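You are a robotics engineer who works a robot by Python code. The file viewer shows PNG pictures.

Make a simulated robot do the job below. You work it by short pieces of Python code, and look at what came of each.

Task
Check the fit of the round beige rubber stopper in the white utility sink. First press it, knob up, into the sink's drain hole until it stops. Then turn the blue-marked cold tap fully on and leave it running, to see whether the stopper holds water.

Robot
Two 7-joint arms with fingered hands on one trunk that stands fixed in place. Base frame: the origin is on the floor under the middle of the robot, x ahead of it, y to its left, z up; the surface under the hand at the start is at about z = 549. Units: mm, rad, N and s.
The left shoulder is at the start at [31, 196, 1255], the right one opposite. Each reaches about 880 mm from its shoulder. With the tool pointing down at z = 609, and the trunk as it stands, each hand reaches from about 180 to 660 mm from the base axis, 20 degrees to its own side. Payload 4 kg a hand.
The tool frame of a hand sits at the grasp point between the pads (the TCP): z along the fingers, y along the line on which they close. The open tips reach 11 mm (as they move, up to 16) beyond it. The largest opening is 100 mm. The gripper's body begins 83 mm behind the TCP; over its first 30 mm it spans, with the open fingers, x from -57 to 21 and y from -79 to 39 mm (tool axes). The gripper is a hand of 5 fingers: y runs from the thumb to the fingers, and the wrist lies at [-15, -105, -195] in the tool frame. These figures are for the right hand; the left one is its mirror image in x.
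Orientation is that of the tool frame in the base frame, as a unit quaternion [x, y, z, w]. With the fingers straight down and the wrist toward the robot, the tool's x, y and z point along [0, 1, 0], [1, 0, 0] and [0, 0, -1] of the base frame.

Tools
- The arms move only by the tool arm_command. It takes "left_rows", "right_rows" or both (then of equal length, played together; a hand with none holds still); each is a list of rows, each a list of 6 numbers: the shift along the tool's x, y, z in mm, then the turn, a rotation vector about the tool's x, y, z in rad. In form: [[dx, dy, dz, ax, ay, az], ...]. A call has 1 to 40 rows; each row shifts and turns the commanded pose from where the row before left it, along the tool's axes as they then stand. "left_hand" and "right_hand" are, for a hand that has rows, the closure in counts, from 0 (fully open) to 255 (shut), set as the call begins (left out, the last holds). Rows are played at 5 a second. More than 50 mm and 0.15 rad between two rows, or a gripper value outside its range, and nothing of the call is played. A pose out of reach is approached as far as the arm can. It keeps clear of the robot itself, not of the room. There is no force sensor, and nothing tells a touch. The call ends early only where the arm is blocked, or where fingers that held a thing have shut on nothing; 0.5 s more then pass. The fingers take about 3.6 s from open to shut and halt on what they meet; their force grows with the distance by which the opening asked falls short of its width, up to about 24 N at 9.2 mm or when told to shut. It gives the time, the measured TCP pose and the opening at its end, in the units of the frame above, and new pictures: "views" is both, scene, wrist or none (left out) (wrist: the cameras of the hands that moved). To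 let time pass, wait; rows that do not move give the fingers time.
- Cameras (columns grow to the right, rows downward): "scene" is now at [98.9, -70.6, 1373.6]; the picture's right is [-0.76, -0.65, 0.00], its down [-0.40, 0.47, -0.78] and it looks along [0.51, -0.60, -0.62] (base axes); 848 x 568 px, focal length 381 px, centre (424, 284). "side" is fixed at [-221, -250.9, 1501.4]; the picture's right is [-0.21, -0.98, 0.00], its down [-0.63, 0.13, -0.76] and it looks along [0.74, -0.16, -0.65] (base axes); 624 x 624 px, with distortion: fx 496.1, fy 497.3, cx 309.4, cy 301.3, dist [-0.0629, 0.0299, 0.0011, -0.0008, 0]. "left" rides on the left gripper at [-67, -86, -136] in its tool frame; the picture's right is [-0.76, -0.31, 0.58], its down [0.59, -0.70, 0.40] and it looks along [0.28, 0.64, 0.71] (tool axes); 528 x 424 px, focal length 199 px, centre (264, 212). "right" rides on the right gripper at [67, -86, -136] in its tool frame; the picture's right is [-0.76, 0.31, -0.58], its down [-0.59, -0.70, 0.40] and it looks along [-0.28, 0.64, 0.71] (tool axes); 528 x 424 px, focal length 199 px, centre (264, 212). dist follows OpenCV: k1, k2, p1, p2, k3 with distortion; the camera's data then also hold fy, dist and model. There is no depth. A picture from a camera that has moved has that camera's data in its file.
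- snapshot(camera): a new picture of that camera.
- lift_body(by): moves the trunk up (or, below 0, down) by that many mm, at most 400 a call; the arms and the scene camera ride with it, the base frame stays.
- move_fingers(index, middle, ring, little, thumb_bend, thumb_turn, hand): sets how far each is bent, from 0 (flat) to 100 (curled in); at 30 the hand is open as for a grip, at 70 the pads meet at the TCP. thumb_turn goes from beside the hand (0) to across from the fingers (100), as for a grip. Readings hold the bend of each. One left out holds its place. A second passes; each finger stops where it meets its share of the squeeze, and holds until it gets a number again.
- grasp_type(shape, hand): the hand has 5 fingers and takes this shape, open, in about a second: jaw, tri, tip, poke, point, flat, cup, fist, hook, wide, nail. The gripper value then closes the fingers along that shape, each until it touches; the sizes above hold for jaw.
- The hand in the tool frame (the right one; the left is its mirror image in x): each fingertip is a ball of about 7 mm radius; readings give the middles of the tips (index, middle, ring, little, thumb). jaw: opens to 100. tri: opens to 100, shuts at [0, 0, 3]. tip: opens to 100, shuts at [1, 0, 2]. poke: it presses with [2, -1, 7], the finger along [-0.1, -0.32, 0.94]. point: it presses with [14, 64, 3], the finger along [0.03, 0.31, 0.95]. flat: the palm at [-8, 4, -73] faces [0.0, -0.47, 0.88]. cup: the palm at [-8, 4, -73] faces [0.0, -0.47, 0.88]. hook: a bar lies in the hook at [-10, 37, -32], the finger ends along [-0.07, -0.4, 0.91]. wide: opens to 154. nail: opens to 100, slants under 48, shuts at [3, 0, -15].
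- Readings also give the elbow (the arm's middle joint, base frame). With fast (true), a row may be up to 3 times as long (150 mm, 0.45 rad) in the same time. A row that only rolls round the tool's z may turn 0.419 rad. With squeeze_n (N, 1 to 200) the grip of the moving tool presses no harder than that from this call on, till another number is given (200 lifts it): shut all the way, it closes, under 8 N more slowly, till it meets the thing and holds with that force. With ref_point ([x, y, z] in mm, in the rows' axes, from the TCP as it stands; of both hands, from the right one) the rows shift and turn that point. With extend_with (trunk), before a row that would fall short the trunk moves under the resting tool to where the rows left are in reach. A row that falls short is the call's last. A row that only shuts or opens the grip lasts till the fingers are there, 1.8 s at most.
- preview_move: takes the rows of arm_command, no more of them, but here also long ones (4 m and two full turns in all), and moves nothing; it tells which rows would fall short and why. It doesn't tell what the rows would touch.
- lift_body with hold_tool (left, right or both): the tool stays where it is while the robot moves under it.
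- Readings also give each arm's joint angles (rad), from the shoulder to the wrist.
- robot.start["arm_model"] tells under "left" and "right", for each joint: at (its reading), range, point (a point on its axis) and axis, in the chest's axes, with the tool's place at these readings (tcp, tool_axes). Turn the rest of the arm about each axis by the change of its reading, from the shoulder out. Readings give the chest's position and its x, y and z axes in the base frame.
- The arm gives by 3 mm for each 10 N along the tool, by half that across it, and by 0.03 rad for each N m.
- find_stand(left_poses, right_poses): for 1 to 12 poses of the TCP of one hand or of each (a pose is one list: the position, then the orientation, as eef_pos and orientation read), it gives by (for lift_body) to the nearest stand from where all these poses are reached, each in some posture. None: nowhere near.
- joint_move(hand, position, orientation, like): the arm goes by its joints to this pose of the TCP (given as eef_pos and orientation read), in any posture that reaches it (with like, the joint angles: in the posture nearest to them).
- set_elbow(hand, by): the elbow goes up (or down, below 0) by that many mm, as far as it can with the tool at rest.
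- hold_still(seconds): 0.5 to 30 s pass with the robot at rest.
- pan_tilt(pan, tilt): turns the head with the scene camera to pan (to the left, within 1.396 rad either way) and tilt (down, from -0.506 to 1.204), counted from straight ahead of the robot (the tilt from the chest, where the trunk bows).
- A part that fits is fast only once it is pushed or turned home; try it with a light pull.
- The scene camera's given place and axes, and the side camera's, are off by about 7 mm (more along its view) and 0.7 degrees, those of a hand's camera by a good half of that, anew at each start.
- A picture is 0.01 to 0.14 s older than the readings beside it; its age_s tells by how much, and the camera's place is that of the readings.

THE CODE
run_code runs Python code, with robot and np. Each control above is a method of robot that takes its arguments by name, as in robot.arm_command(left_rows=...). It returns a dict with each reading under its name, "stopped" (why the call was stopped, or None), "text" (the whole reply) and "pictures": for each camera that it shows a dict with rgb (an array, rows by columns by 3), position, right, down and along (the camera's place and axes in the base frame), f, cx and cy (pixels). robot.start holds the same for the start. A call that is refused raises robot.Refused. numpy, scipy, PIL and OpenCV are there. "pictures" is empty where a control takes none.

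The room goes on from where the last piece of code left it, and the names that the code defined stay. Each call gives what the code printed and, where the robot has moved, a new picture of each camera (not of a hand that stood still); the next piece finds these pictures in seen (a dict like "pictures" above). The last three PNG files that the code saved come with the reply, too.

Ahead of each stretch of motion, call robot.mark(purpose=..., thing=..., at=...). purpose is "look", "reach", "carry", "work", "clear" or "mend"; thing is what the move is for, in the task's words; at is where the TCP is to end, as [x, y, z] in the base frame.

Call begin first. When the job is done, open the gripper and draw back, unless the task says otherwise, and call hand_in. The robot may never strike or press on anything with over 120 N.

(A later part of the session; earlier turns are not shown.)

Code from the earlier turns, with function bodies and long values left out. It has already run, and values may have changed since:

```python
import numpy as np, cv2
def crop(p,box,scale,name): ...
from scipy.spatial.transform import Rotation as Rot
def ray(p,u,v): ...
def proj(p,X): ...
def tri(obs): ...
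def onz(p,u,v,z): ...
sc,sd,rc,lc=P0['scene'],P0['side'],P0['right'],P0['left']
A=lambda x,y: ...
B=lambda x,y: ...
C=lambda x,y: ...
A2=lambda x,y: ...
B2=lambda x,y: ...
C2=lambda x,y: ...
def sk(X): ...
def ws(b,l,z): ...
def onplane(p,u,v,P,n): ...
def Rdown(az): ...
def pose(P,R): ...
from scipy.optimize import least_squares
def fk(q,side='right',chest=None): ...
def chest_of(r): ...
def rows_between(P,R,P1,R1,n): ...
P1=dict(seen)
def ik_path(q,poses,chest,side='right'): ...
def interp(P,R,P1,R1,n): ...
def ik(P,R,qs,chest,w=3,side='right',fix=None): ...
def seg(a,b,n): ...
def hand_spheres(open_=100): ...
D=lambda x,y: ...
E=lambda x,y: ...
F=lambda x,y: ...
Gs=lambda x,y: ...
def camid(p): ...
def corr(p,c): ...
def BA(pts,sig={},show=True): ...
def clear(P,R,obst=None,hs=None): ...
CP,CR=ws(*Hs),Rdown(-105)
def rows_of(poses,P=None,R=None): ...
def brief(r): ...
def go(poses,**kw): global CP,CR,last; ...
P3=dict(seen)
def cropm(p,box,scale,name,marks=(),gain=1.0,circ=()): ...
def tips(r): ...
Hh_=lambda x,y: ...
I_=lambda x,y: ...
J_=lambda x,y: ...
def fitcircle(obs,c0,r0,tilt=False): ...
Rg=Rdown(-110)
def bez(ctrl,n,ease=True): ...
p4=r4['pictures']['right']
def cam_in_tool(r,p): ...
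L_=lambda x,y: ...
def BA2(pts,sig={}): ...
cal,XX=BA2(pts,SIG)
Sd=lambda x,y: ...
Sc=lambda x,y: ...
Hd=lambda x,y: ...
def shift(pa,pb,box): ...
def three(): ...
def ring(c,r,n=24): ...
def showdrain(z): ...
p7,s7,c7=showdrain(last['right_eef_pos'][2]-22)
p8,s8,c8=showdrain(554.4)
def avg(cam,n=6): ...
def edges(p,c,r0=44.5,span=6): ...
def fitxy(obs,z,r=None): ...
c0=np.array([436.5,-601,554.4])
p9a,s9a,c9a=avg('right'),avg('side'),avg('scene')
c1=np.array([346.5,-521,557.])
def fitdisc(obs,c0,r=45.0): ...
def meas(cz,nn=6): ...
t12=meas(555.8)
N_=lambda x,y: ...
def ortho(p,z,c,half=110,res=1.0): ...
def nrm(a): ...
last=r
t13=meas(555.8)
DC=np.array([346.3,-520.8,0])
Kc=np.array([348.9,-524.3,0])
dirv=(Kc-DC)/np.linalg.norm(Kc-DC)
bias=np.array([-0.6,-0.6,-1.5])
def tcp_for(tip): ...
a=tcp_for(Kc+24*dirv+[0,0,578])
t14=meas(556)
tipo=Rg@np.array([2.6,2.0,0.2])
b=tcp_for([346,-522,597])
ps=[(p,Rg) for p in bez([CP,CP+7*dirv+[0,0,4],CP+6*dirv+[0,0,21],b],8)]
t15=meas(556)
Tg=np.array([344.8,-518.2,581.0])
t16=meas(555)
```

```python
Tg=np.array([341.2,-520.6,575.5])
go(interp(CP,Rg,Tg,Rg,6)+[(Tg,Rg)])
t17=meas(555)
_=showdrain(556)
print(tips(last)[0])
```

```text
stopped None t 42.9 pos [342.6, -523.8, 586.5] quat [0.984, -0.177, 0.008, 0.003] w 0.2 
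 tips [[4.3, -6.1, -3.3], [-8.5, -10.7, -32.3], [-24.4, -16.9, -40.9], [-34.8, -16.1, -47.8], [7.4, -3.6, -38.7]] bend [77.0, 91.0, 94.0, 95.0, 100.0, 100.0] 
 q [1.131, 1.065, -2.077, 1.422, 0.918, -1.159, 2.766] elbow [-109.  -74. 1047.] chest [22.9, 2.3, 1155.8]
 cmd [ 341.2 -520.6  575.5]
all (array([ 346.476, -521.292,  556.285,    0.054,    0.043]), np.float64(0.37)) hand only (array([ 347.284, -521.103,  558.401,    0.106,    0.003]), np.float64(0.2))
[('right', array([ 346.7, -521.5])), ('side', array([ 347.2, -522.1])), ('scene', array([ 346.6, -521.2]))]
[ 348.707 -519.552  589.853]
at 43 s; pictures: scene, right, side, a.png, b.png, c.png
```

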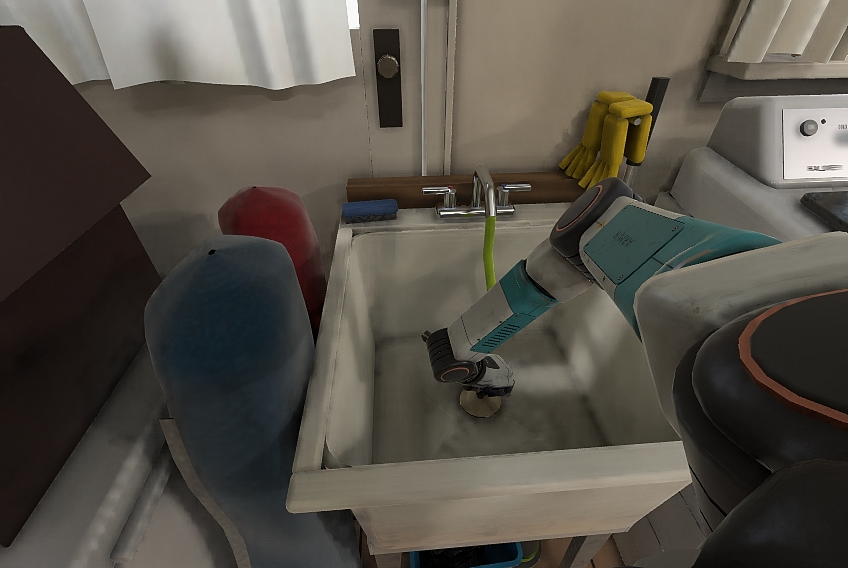

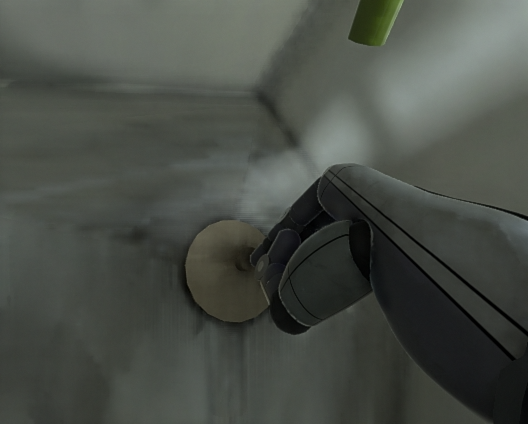

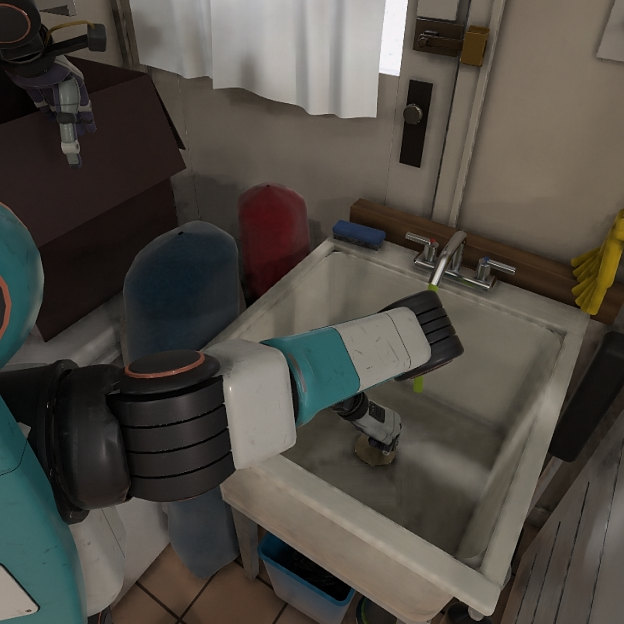

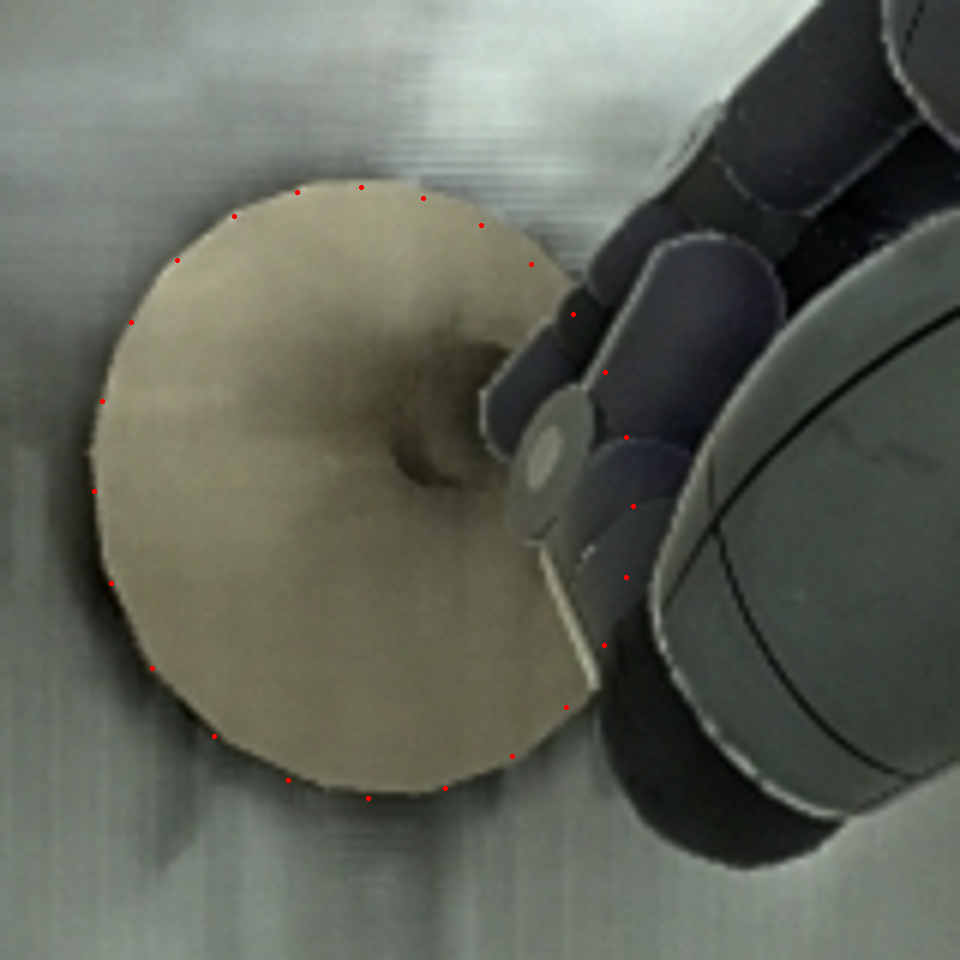

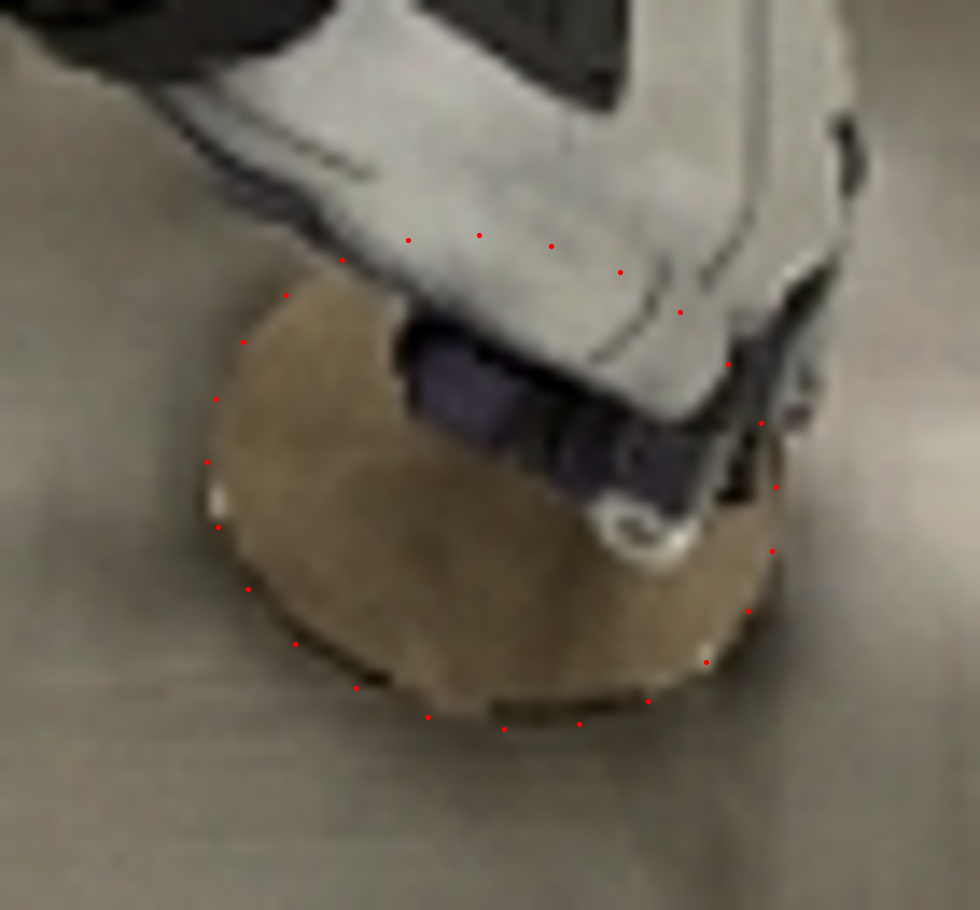

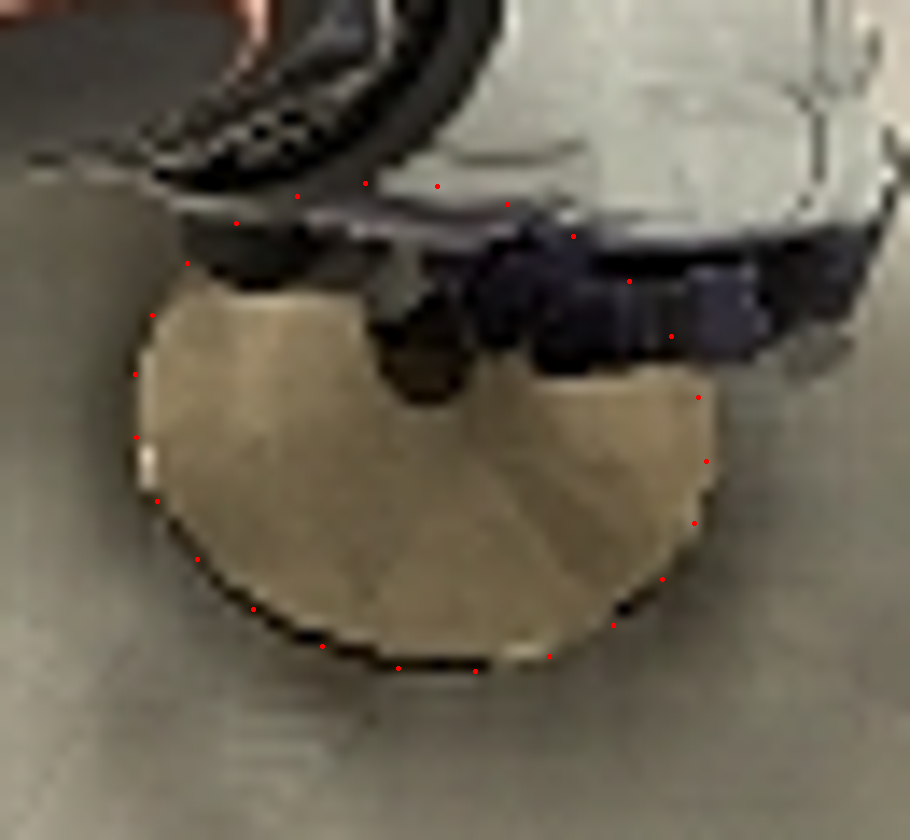

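```python
def fitfull(tr,cc,kn,sc_kn=None):
    obs=sum([edges(p,cc) for p in tr],[]);cs={id(p):cal(p) for p in tr}
    rr={'right':44.8,'side':45.4,'scene':45.6}
    def f(x):
        n=np.array([x[3],x[4],1.]);n/=np.linalg.norm(n);e=[]
        for p,u,v in obs:
            c=x[:3]+(x[5:8] if p is tr[0] else 0)
            e.append((np.linalg.norm(onplane(cs[id(p)],u,v,c,n)-c)-rr[camid(p)])*p['f']/np.linalg.norm(c-p['position']))
        e=np.array(e);e=np.sign(e)*np.sqrt(np.log1p((e/0.4)**2))*0.6
        k=(proj(cs[id(tr[0])],x[:3]+x[5:8]+26.4*n)-kn)/0.5 if kn is not None else []
        return np.r_[e,k,x[5:8]/0.8]
    s=least_squares(f,np.r_[cc,0,0,0,0,0],x_scale=[1,1,1,.02,.02,1,1,1]);return s.x[:5]
h6=lambda x,y:np.array([170+x/6,190+y/6])
print('start',fitfull((p4,sd,P1['scene']),c0,np.array(L_(457,331)[1:])),fitfull((P3['right'],sd,P1['scene']),c0,np.array(I_(686,374)[1:])))
for k,t_,kn in (('7',(p7,s7,c7),(550,396)),('8',(p8,s8,c8),(563,393)),('9',(p9a,s9a,c9a),(564,360)),('12',t12,(573,353)),('13',t13,(404,401)),('14',t14,None),('15',t15,(468,390)),('16',t16,(492,388)),('17',t17,(490,415))):
    print(k,fitfull(t_,c1 if k!='13' else np.array([349,-524,556.]),None if kn is None else h6(*kn)))
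```

```text
start [ 436.605 -601.047  553.065    0.004    0.018] [ 436.825 -601.288  552.742   -0.002    0.016]
7 [ 345.893 -519.864  556.382    0.005    0.002]
8 [ 345.864 -519.776  556.377    0.014    0.011]
9 [ 346.732 -519.677  556.334    0.078   -0.003]
12 [ 345.756 -521.916  556.864    0.052   -0.012]
13 [ 348.975 -523.845  557.28     0.021   -0.04 ]
14 [ 345.217 -521.636  556.462   -0.07     0.069]
15 [ 345.914 -521.777  555.745   -0.013   -0.051]
16 [ 345.703 -521.046  557.027    0.083    0.01 ]
17 [ 346.279 -521.084  557.638    0.059    0.024]
at 43 s; pictures: none, as the robot has not moved
```

```python
robot.mark(purpose='clear',thing='rubber stopper',at=[346.5,-520.5,606])
a=np.array([344.8,-518.8,592.]);b=np.array([346.8,-520.4,606.])
go(interp(CP,Rg,a,Rg,5)+interp(a,Rg,b,Rg,3))
t18=meas(556)
_=showdrain(556)
```

```text
stopped None t 45.0 pos [347.7, -519.9, 605.3] quat [0.985, -0.172, 0.0, 0.0] w 0.2 
 tips [[3.4, 1.9, -0.2], [-8.5, -10.7, -32.3], [-24.4, -16.9, -40.9], [-34.8, -16.1, -47.8], [7.4, -3.6, -38.7]] bend [72.0, 91.0, 94.0, 95.0, 100.0, 100.0] 
 q [1.166, 1.101, -2.058, 1.482, 0.925, -1.208, 2.735] elbow [-108.  -84. 1057.] chest [25.3, -0.1, 1157.0]
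 cmd [ 346.8 -520.4  606. ]
all (array([ 346.103, -521.894,  555.596,   -0.006,   -0.032]), np.float64(0.45)) hand only (array([ 347.479, -521.109,  559.041,   -0.006,   -0.065]), np.float64(0.17))
[('right', array([ 346.5, -521.3])), ('side', array([ 346.1, -521.9])), ('scene', array([ 345.7, -521.6]))]
at 45 s; pictures: scene, right, side, a.png, b.png, c.png
```

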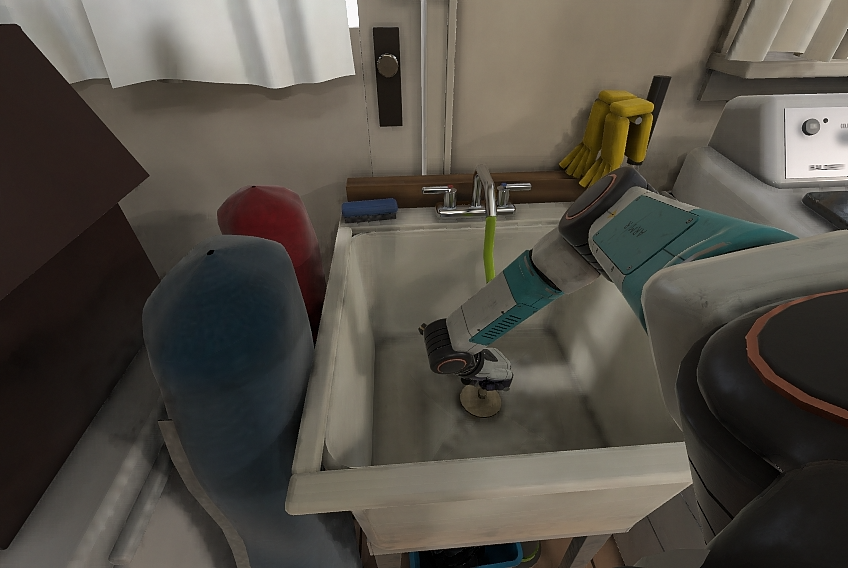

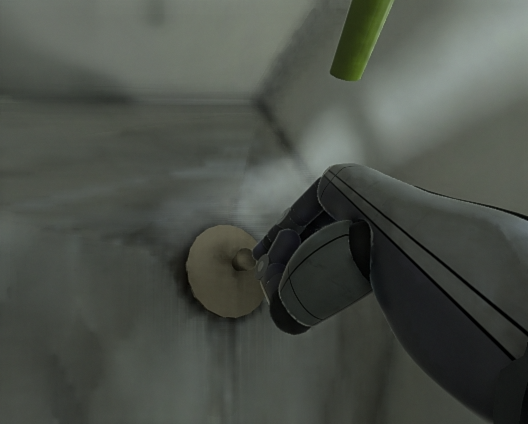

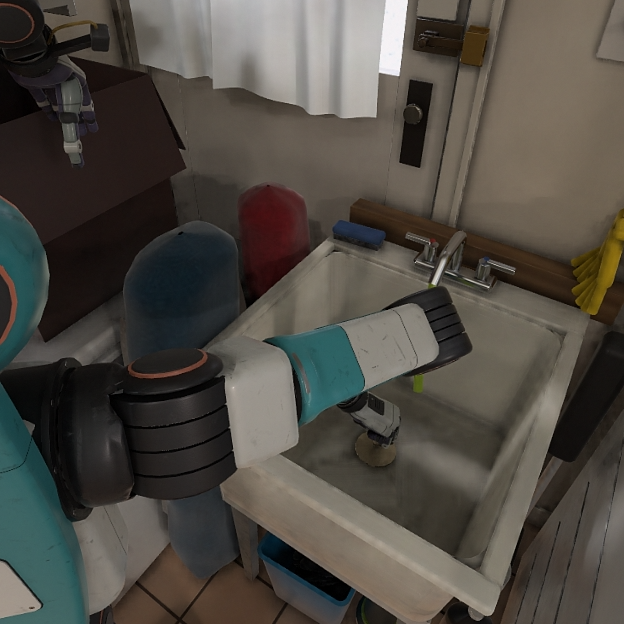

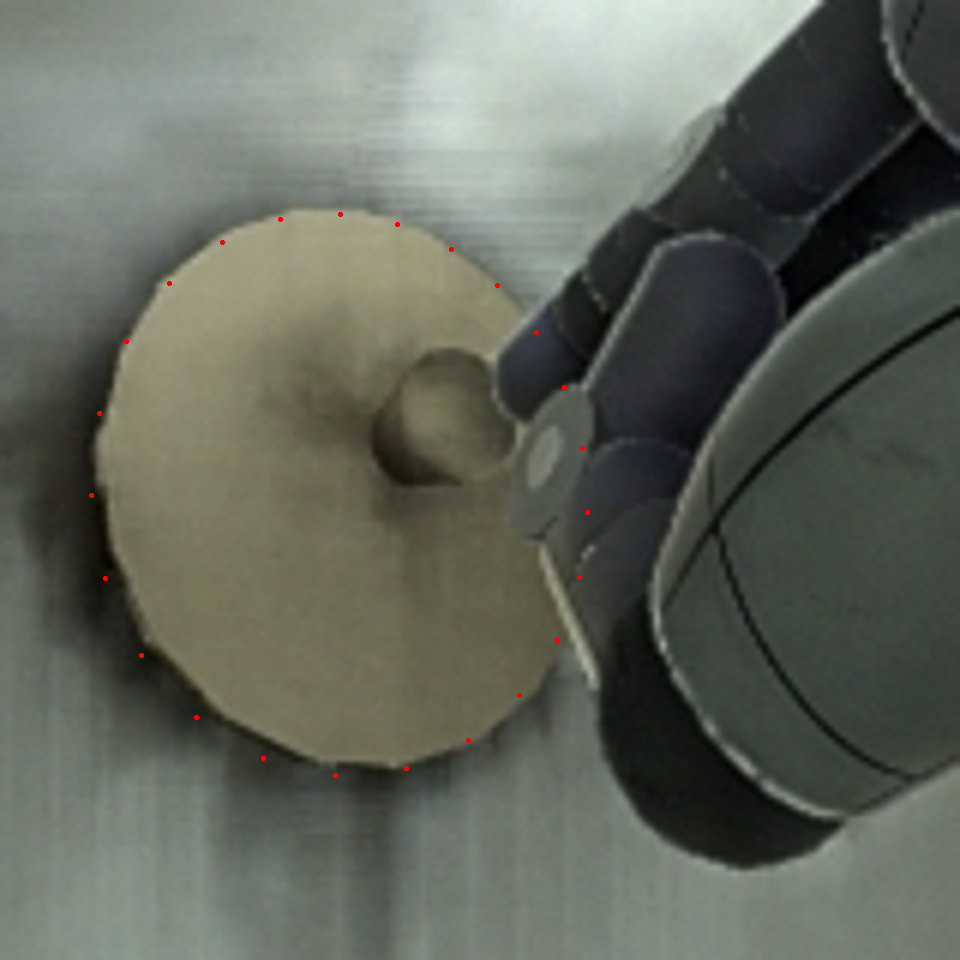

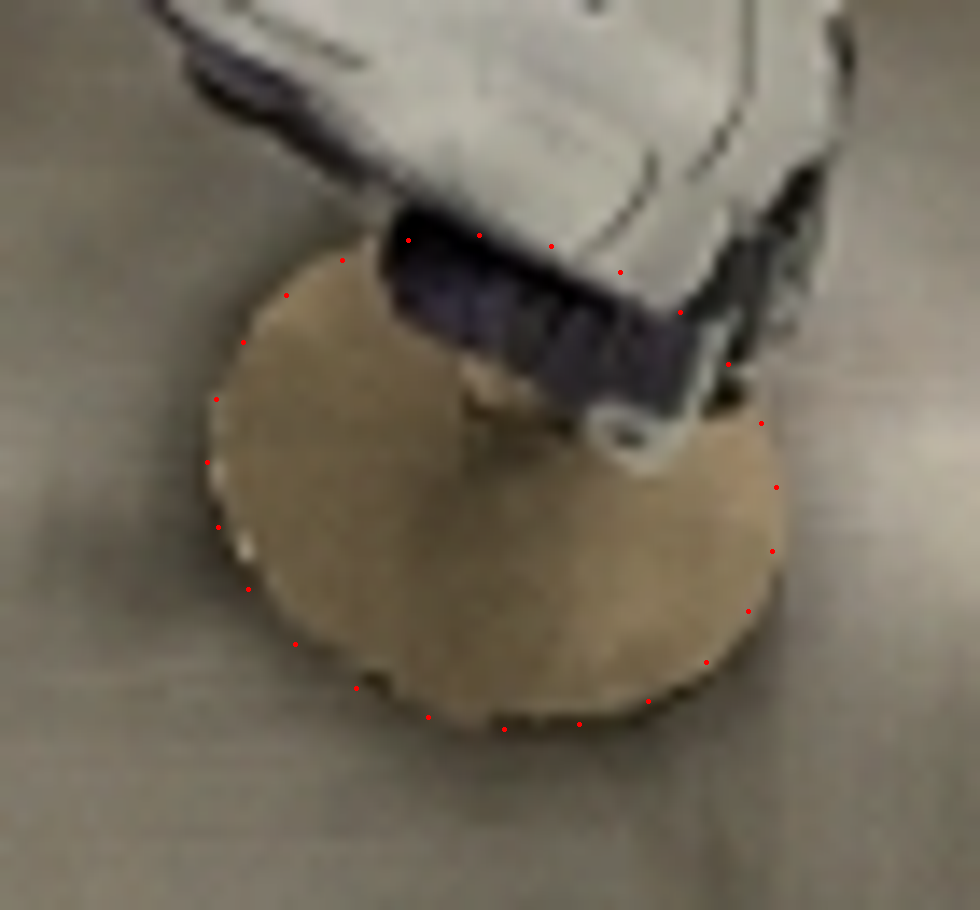

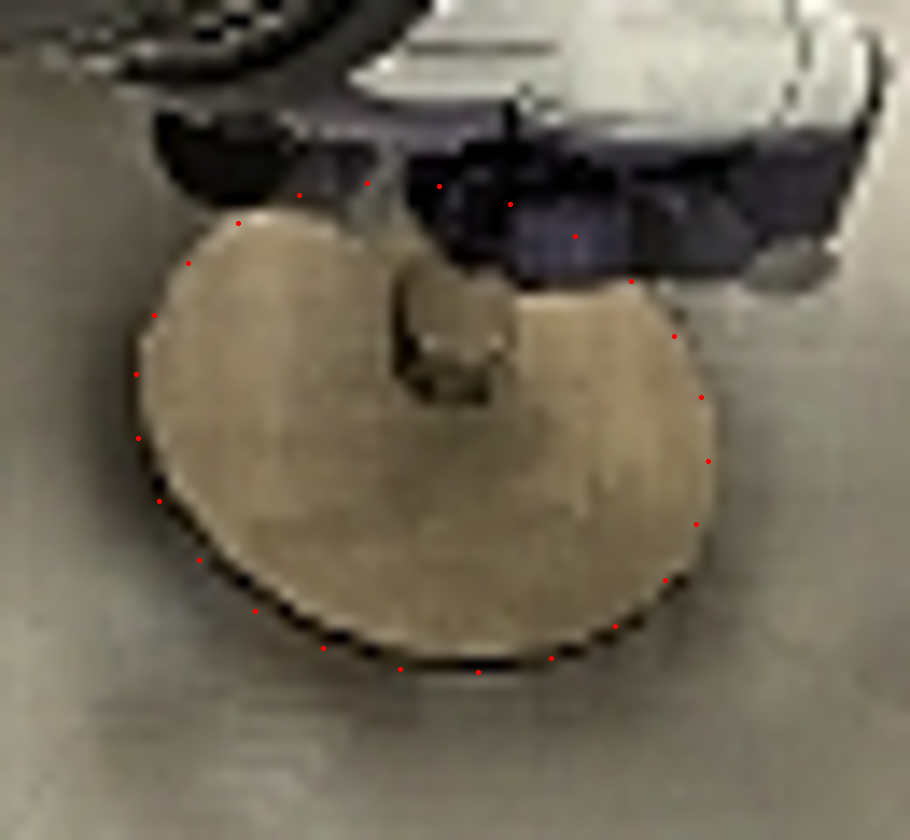

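```python
robot.mark(purpose='work',thing='rubber stopper',at=[346,-521.4,573])
r=robot.grasp_type(shape='tri',hand='right')
a=np.array([346.0,-521.3,577.])
go([(p,Rg) for p in bez([CP,a],12)],right_hand=172)
Tg=np.array([346.0,-521.3,563.])
go(interp(a,Rg,Tg,Rg,7))
t19=meas(555)
_=showdrain(556)
```

```text
stopped None t 48.9 pos [346.9, -522.4, 575.6] quat [0.985, -0.172, -0.001, 0.0] w 31.4 
 tips [[9.5, 23.2, 3.7], [-9.1, 23.4, 4.3], [-23.6, -15.7, -40.6], [-34.5, -16.0, -47.6], [0.7, -24.0, 3.2]] bend [57.0, 57.0, 93.0, 96.0, 58.0, 100.0] 
 q [1.094, 1.035, -2.047, 1.374, 0.932, -1.147, 2.737] elbow [-111.  -69. 1041.] chest [25.3, -0.1, 1157.0]
 cmd [ 346.  -521.3  577. ]
stopped None t 50.7 pos [346.9, -521.5, 569.3] quat [0.985, -0.175, 0.001, 0.003] w 34.0 
 tips [[9.5, 23.2, 3.7], [-9.7, 22.9, 3.0], [-23.6, -15.7, -40.6], [-34.5, -16.0, -47.6], [0.7, -24.0, 3.2]] bend [57.0, 57.0, 93.0, 96.0, 56.0, 100.0] 
 q [1.077, 1.019, -2.04, 1.346, 0.932, -1.14, 2.74] elbow [-112.  -60. 1033.] chest [25.3, 1.5, 1157.6]
 cmd [ 346.  -521.3  563. ]
all (array([ 346.29 , -522.474,  553.967,    0.008,    0.057]), np.float64(0.2)) hand only (array([ 346.901, -521.941,  555.12 ,    0.003,    0.057]), np.float64(0.18))
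[('right', array([ 346.9, -522.2])), ('side', array([ 345.8, -521.9])), ('scene', array([ 345.5, -520.5]))]
at 51 s; pictures: scene, right, side, a.png, b.png, c.png
```

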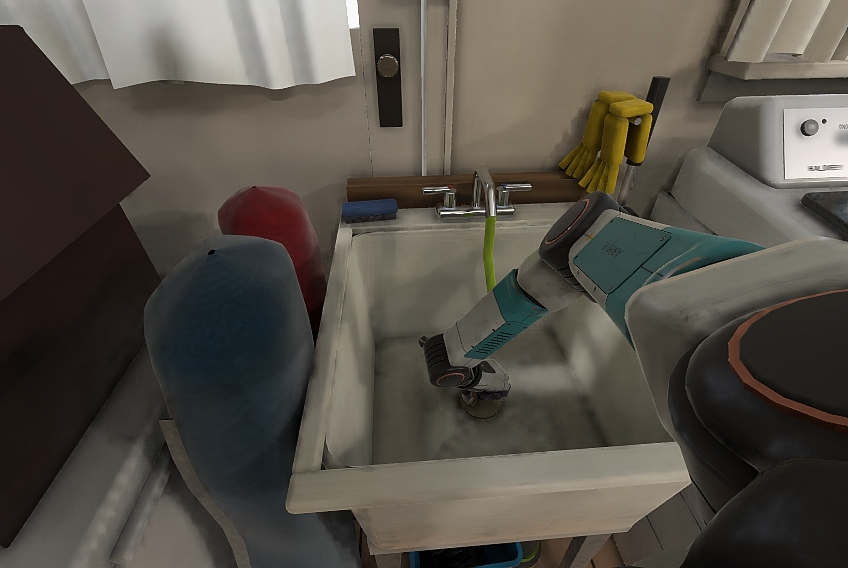

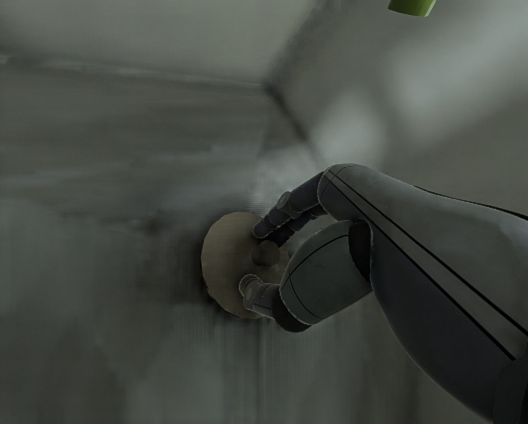

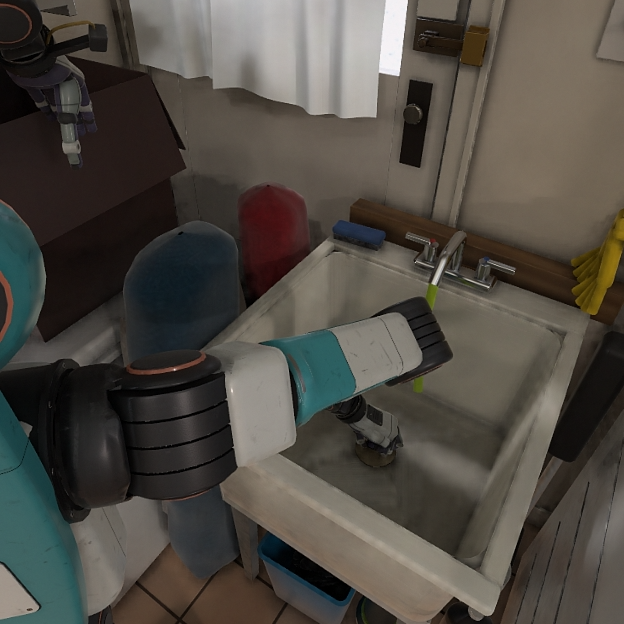

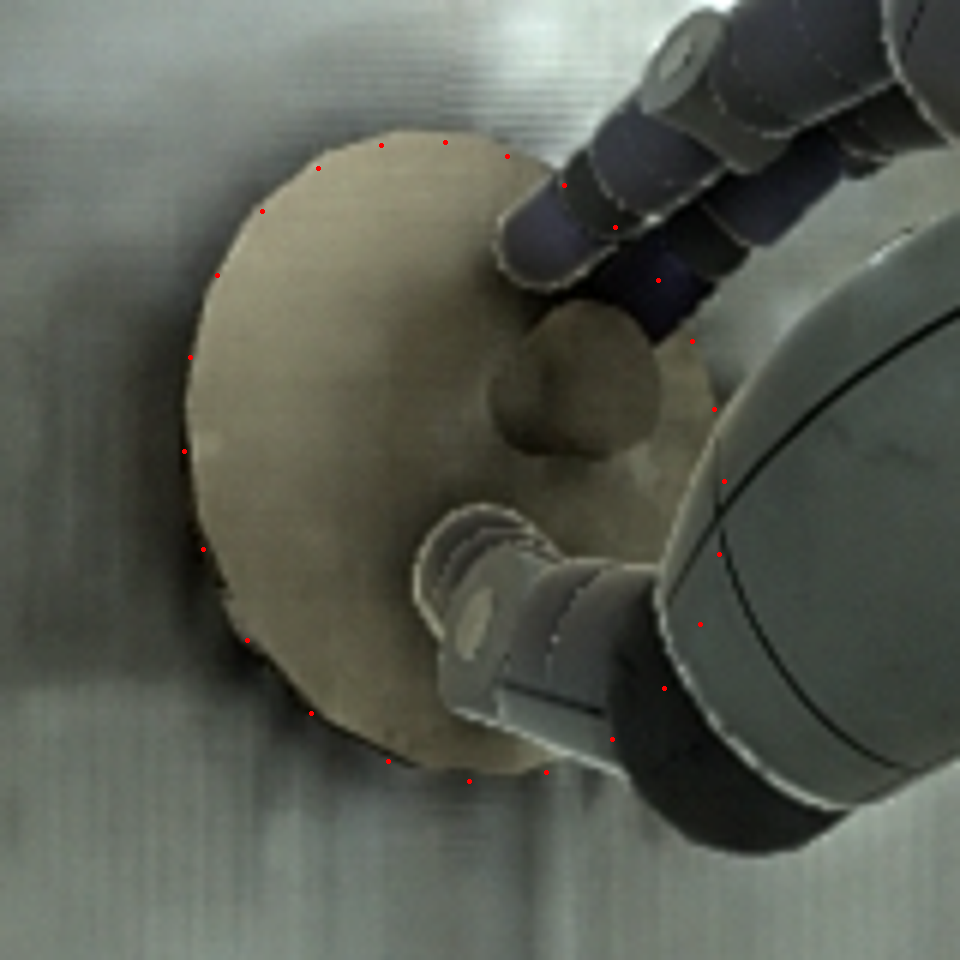

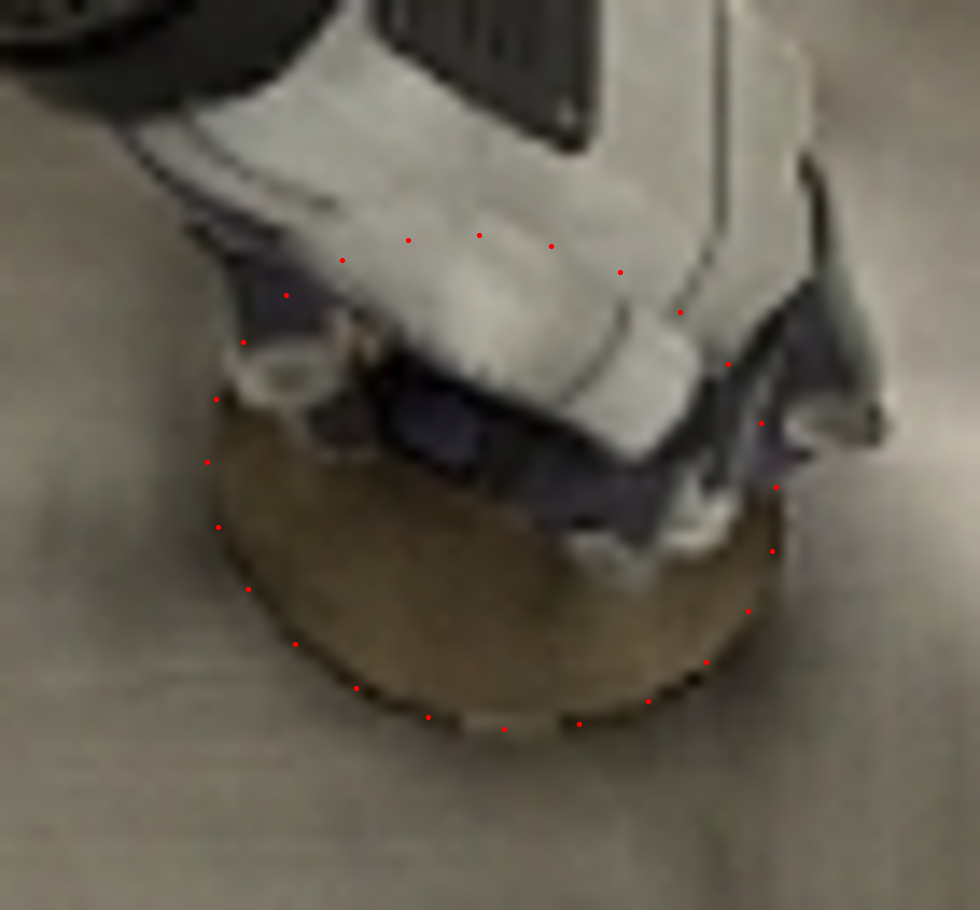

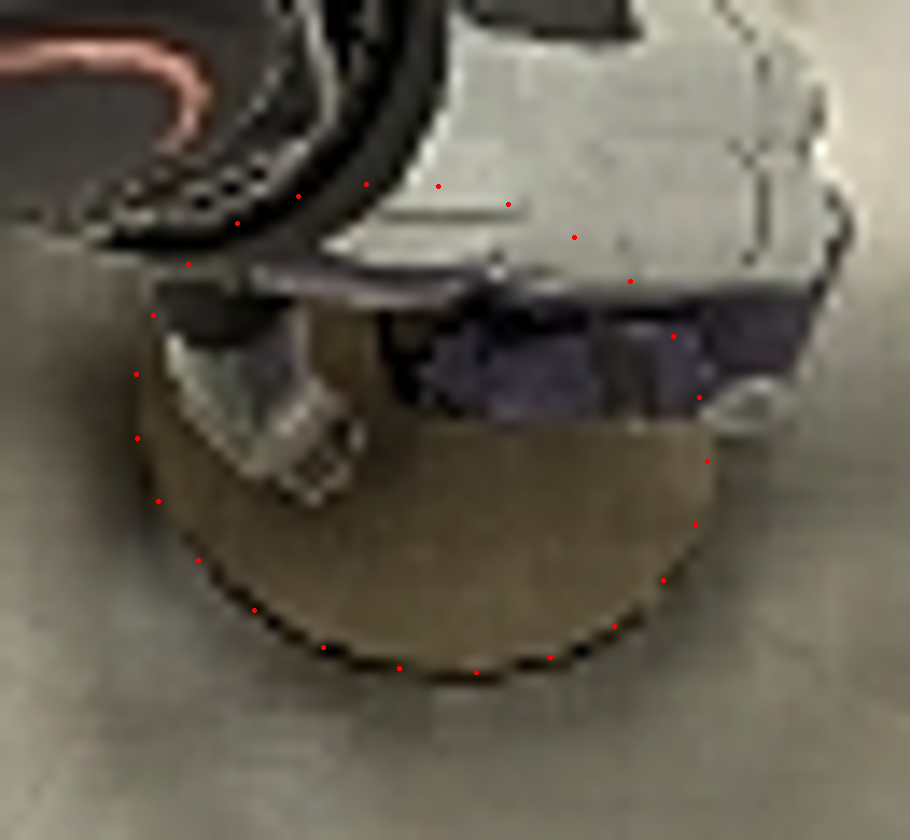

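```python
Rg3=Rot.from_rotvec([0.048,-0.003,0]).as_matrix()@Rg
Tg=np.array([345.8,-521.8,553.])
go(interp(CP,CR,Tg,Rg3,8)+[(Tg,Rg3)])
t20=meas(554)
_=showdrain(556)
```

```text
stopped None t 53.1 pos [347.9, -523.7, 570.0] quat [0.985, -0.174, -0.001, -0.021] w 32.7 
 tips [[9.5, 23.2, 3.7], [-8.7, 21.8, 2.6], [-23.6, -15.7, -40.6], [-34.5, -16.0, -47.6], [-0.3, -25.4, 3.0]] bend [57.0, 58.0, 93.0, 96.0, 56.0, 100.0] 
 q [1.072, 1.038, -2.023, 1.335, 0.963, -1.094, 2.688] elbow [-119.  -69. 1035.] chest [23.3, 2.9, 1156.6]
 cmd [ 345.8 -521.8  553. ]
all (array([ 345.246, -522.321,  556.074,   -0.004,    0.022]), np.float64(0.27)) hand only (array([ 345.459, -522.319,  556.468,   -0.003,    0.02 ]), np.float64(0.25))
[('right', array([ 344.9, -523.2])), ('side', array([ 346.3, -522.2])), ('scene', array([ 346.8, -522.1]))]
at 53 s; pictures: scene, side, a.png, b.png, c.png
```

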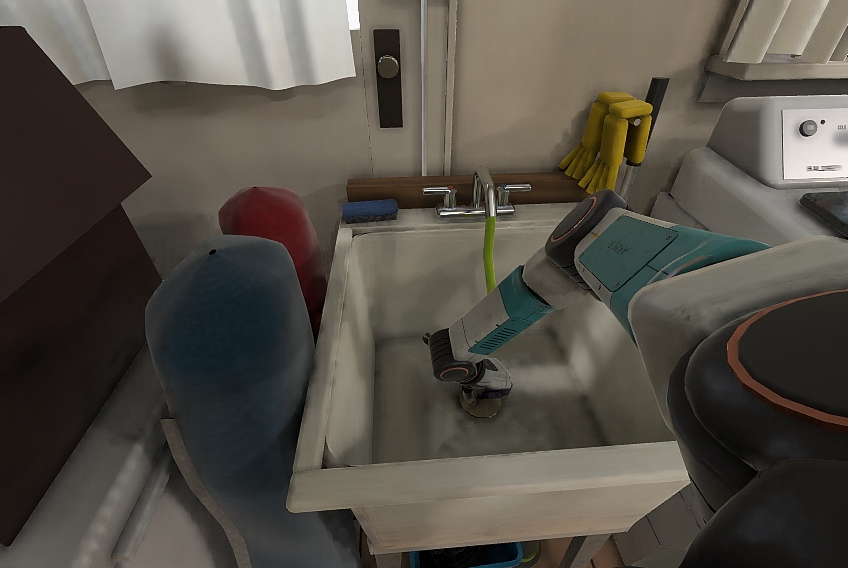

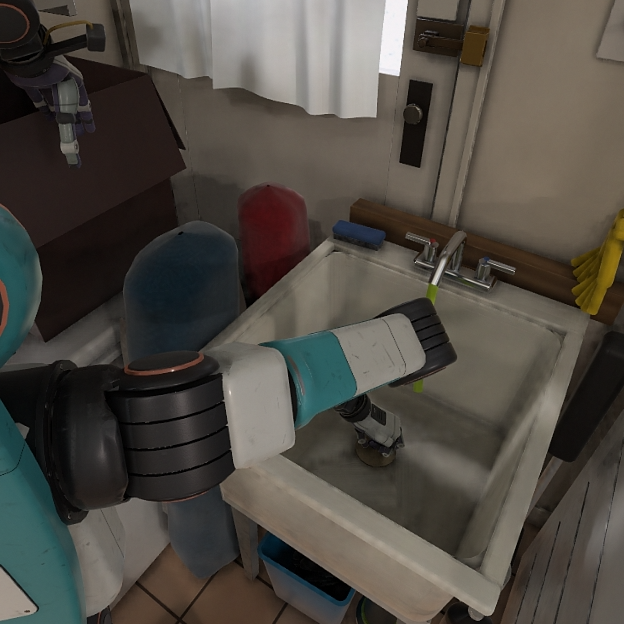

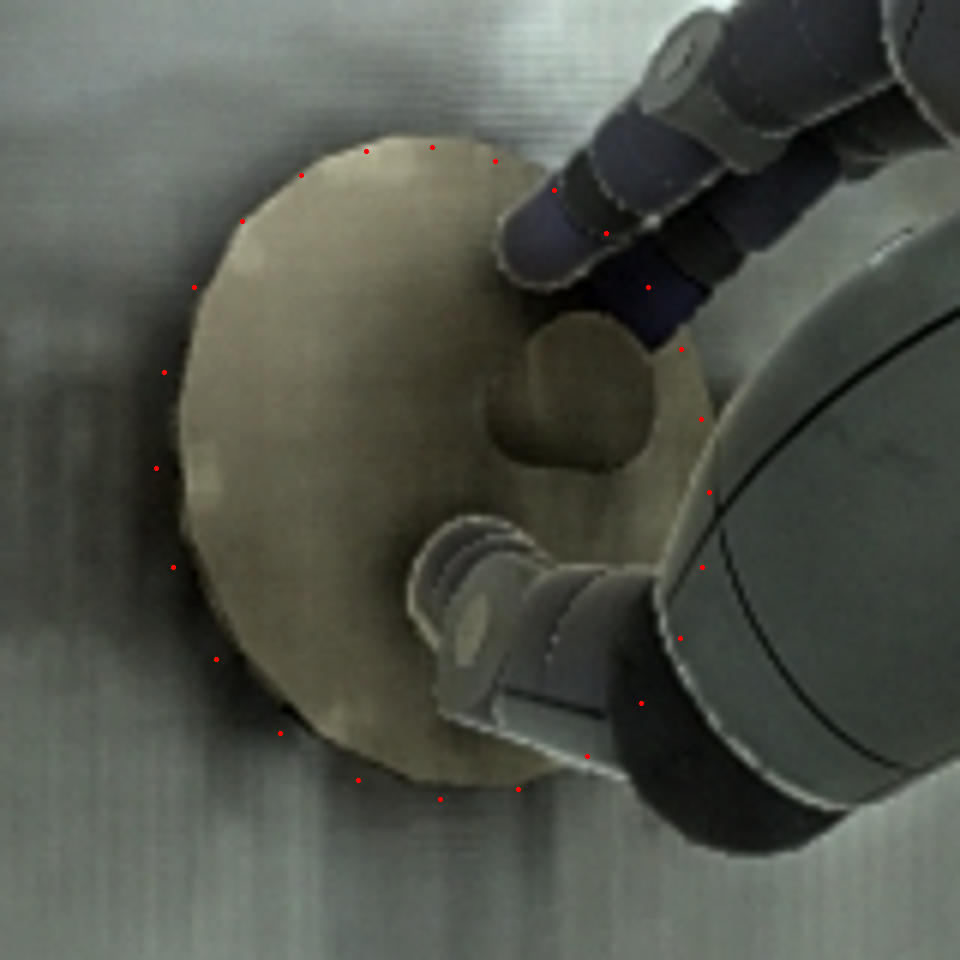

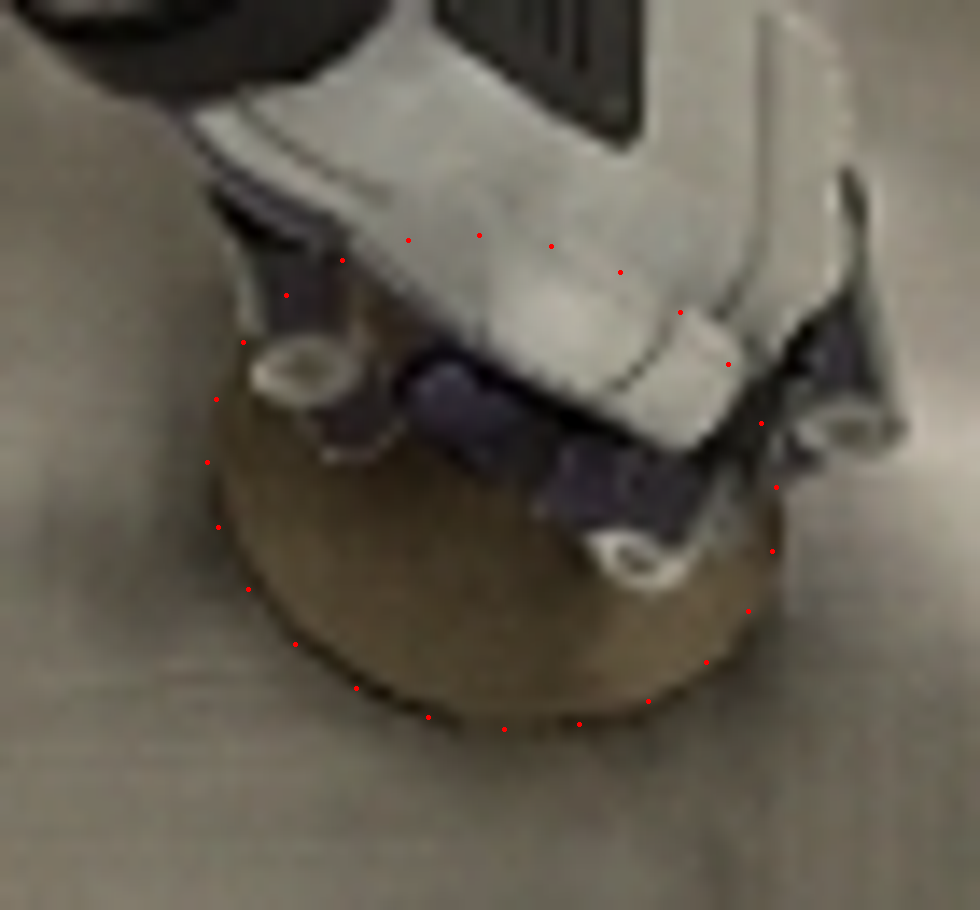

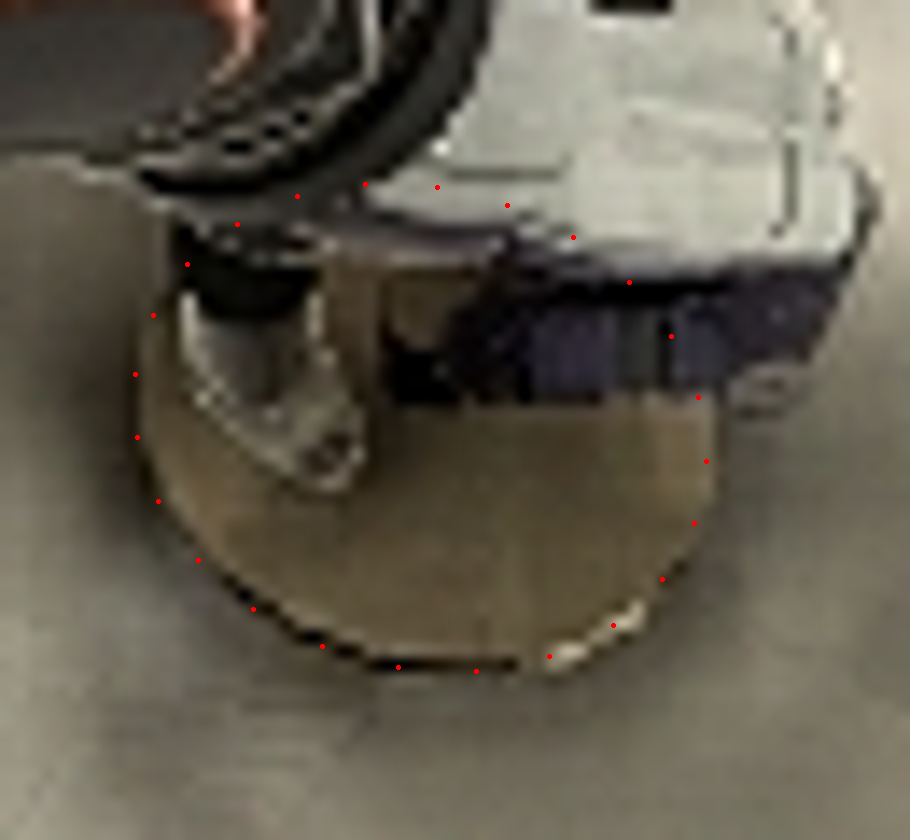

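```python
robot.mark(purpose='clear',thing='rubber stopper',at=[346,-521.3,600])
a=np.array([346.3,-521.3,574.]);b=np.array([346.3,-521.3,598.])
go(interp(CP,CR,a,CR,6)+interp(a,CR,b,Rg,4))
t21=meas(556)
_=showdrain(556)
```

```text
stopped None t 55.4 pos [347.8, -520.7, 597.1] quat [0.985, -0.171, -0.001, 0.001] w 31.5 
 tips [[9.5, 23.2, 3.7], [-8.7, 24.2, 4.6], [-23.6, -15.7, -40.6], [-34.5, -16.0, -47.6], [0.2, -24.4, 3.5]] bend [57.0, 56.0, 93.0, 96.0, 57.0, 100.0] 
 q [1.152, 1.087, -2.058, 1.463, 0.925, -1.199, 2.737] elbow [-112.  -76. 1055.] chest [26.9, -0.0, 1155.9]
 cmd [ 346.3 -521.3  598. ]
all (array([ 345.867, -522.813,  554.817,    0.026,   -0.036]), np.float64(0.38)) hand only (array([ 347.087, -522.032,  558.189,    0.029,   -0.076]), np.float64(0.21))
[('right', array([ 346.1, -522.4])), ('side', array([ 346. , -522.5])), ('scene', array([ 345.8, -522.5]))]
at 56 s; pictures: scene, right, left, side, a.png, b.png, c.png
```

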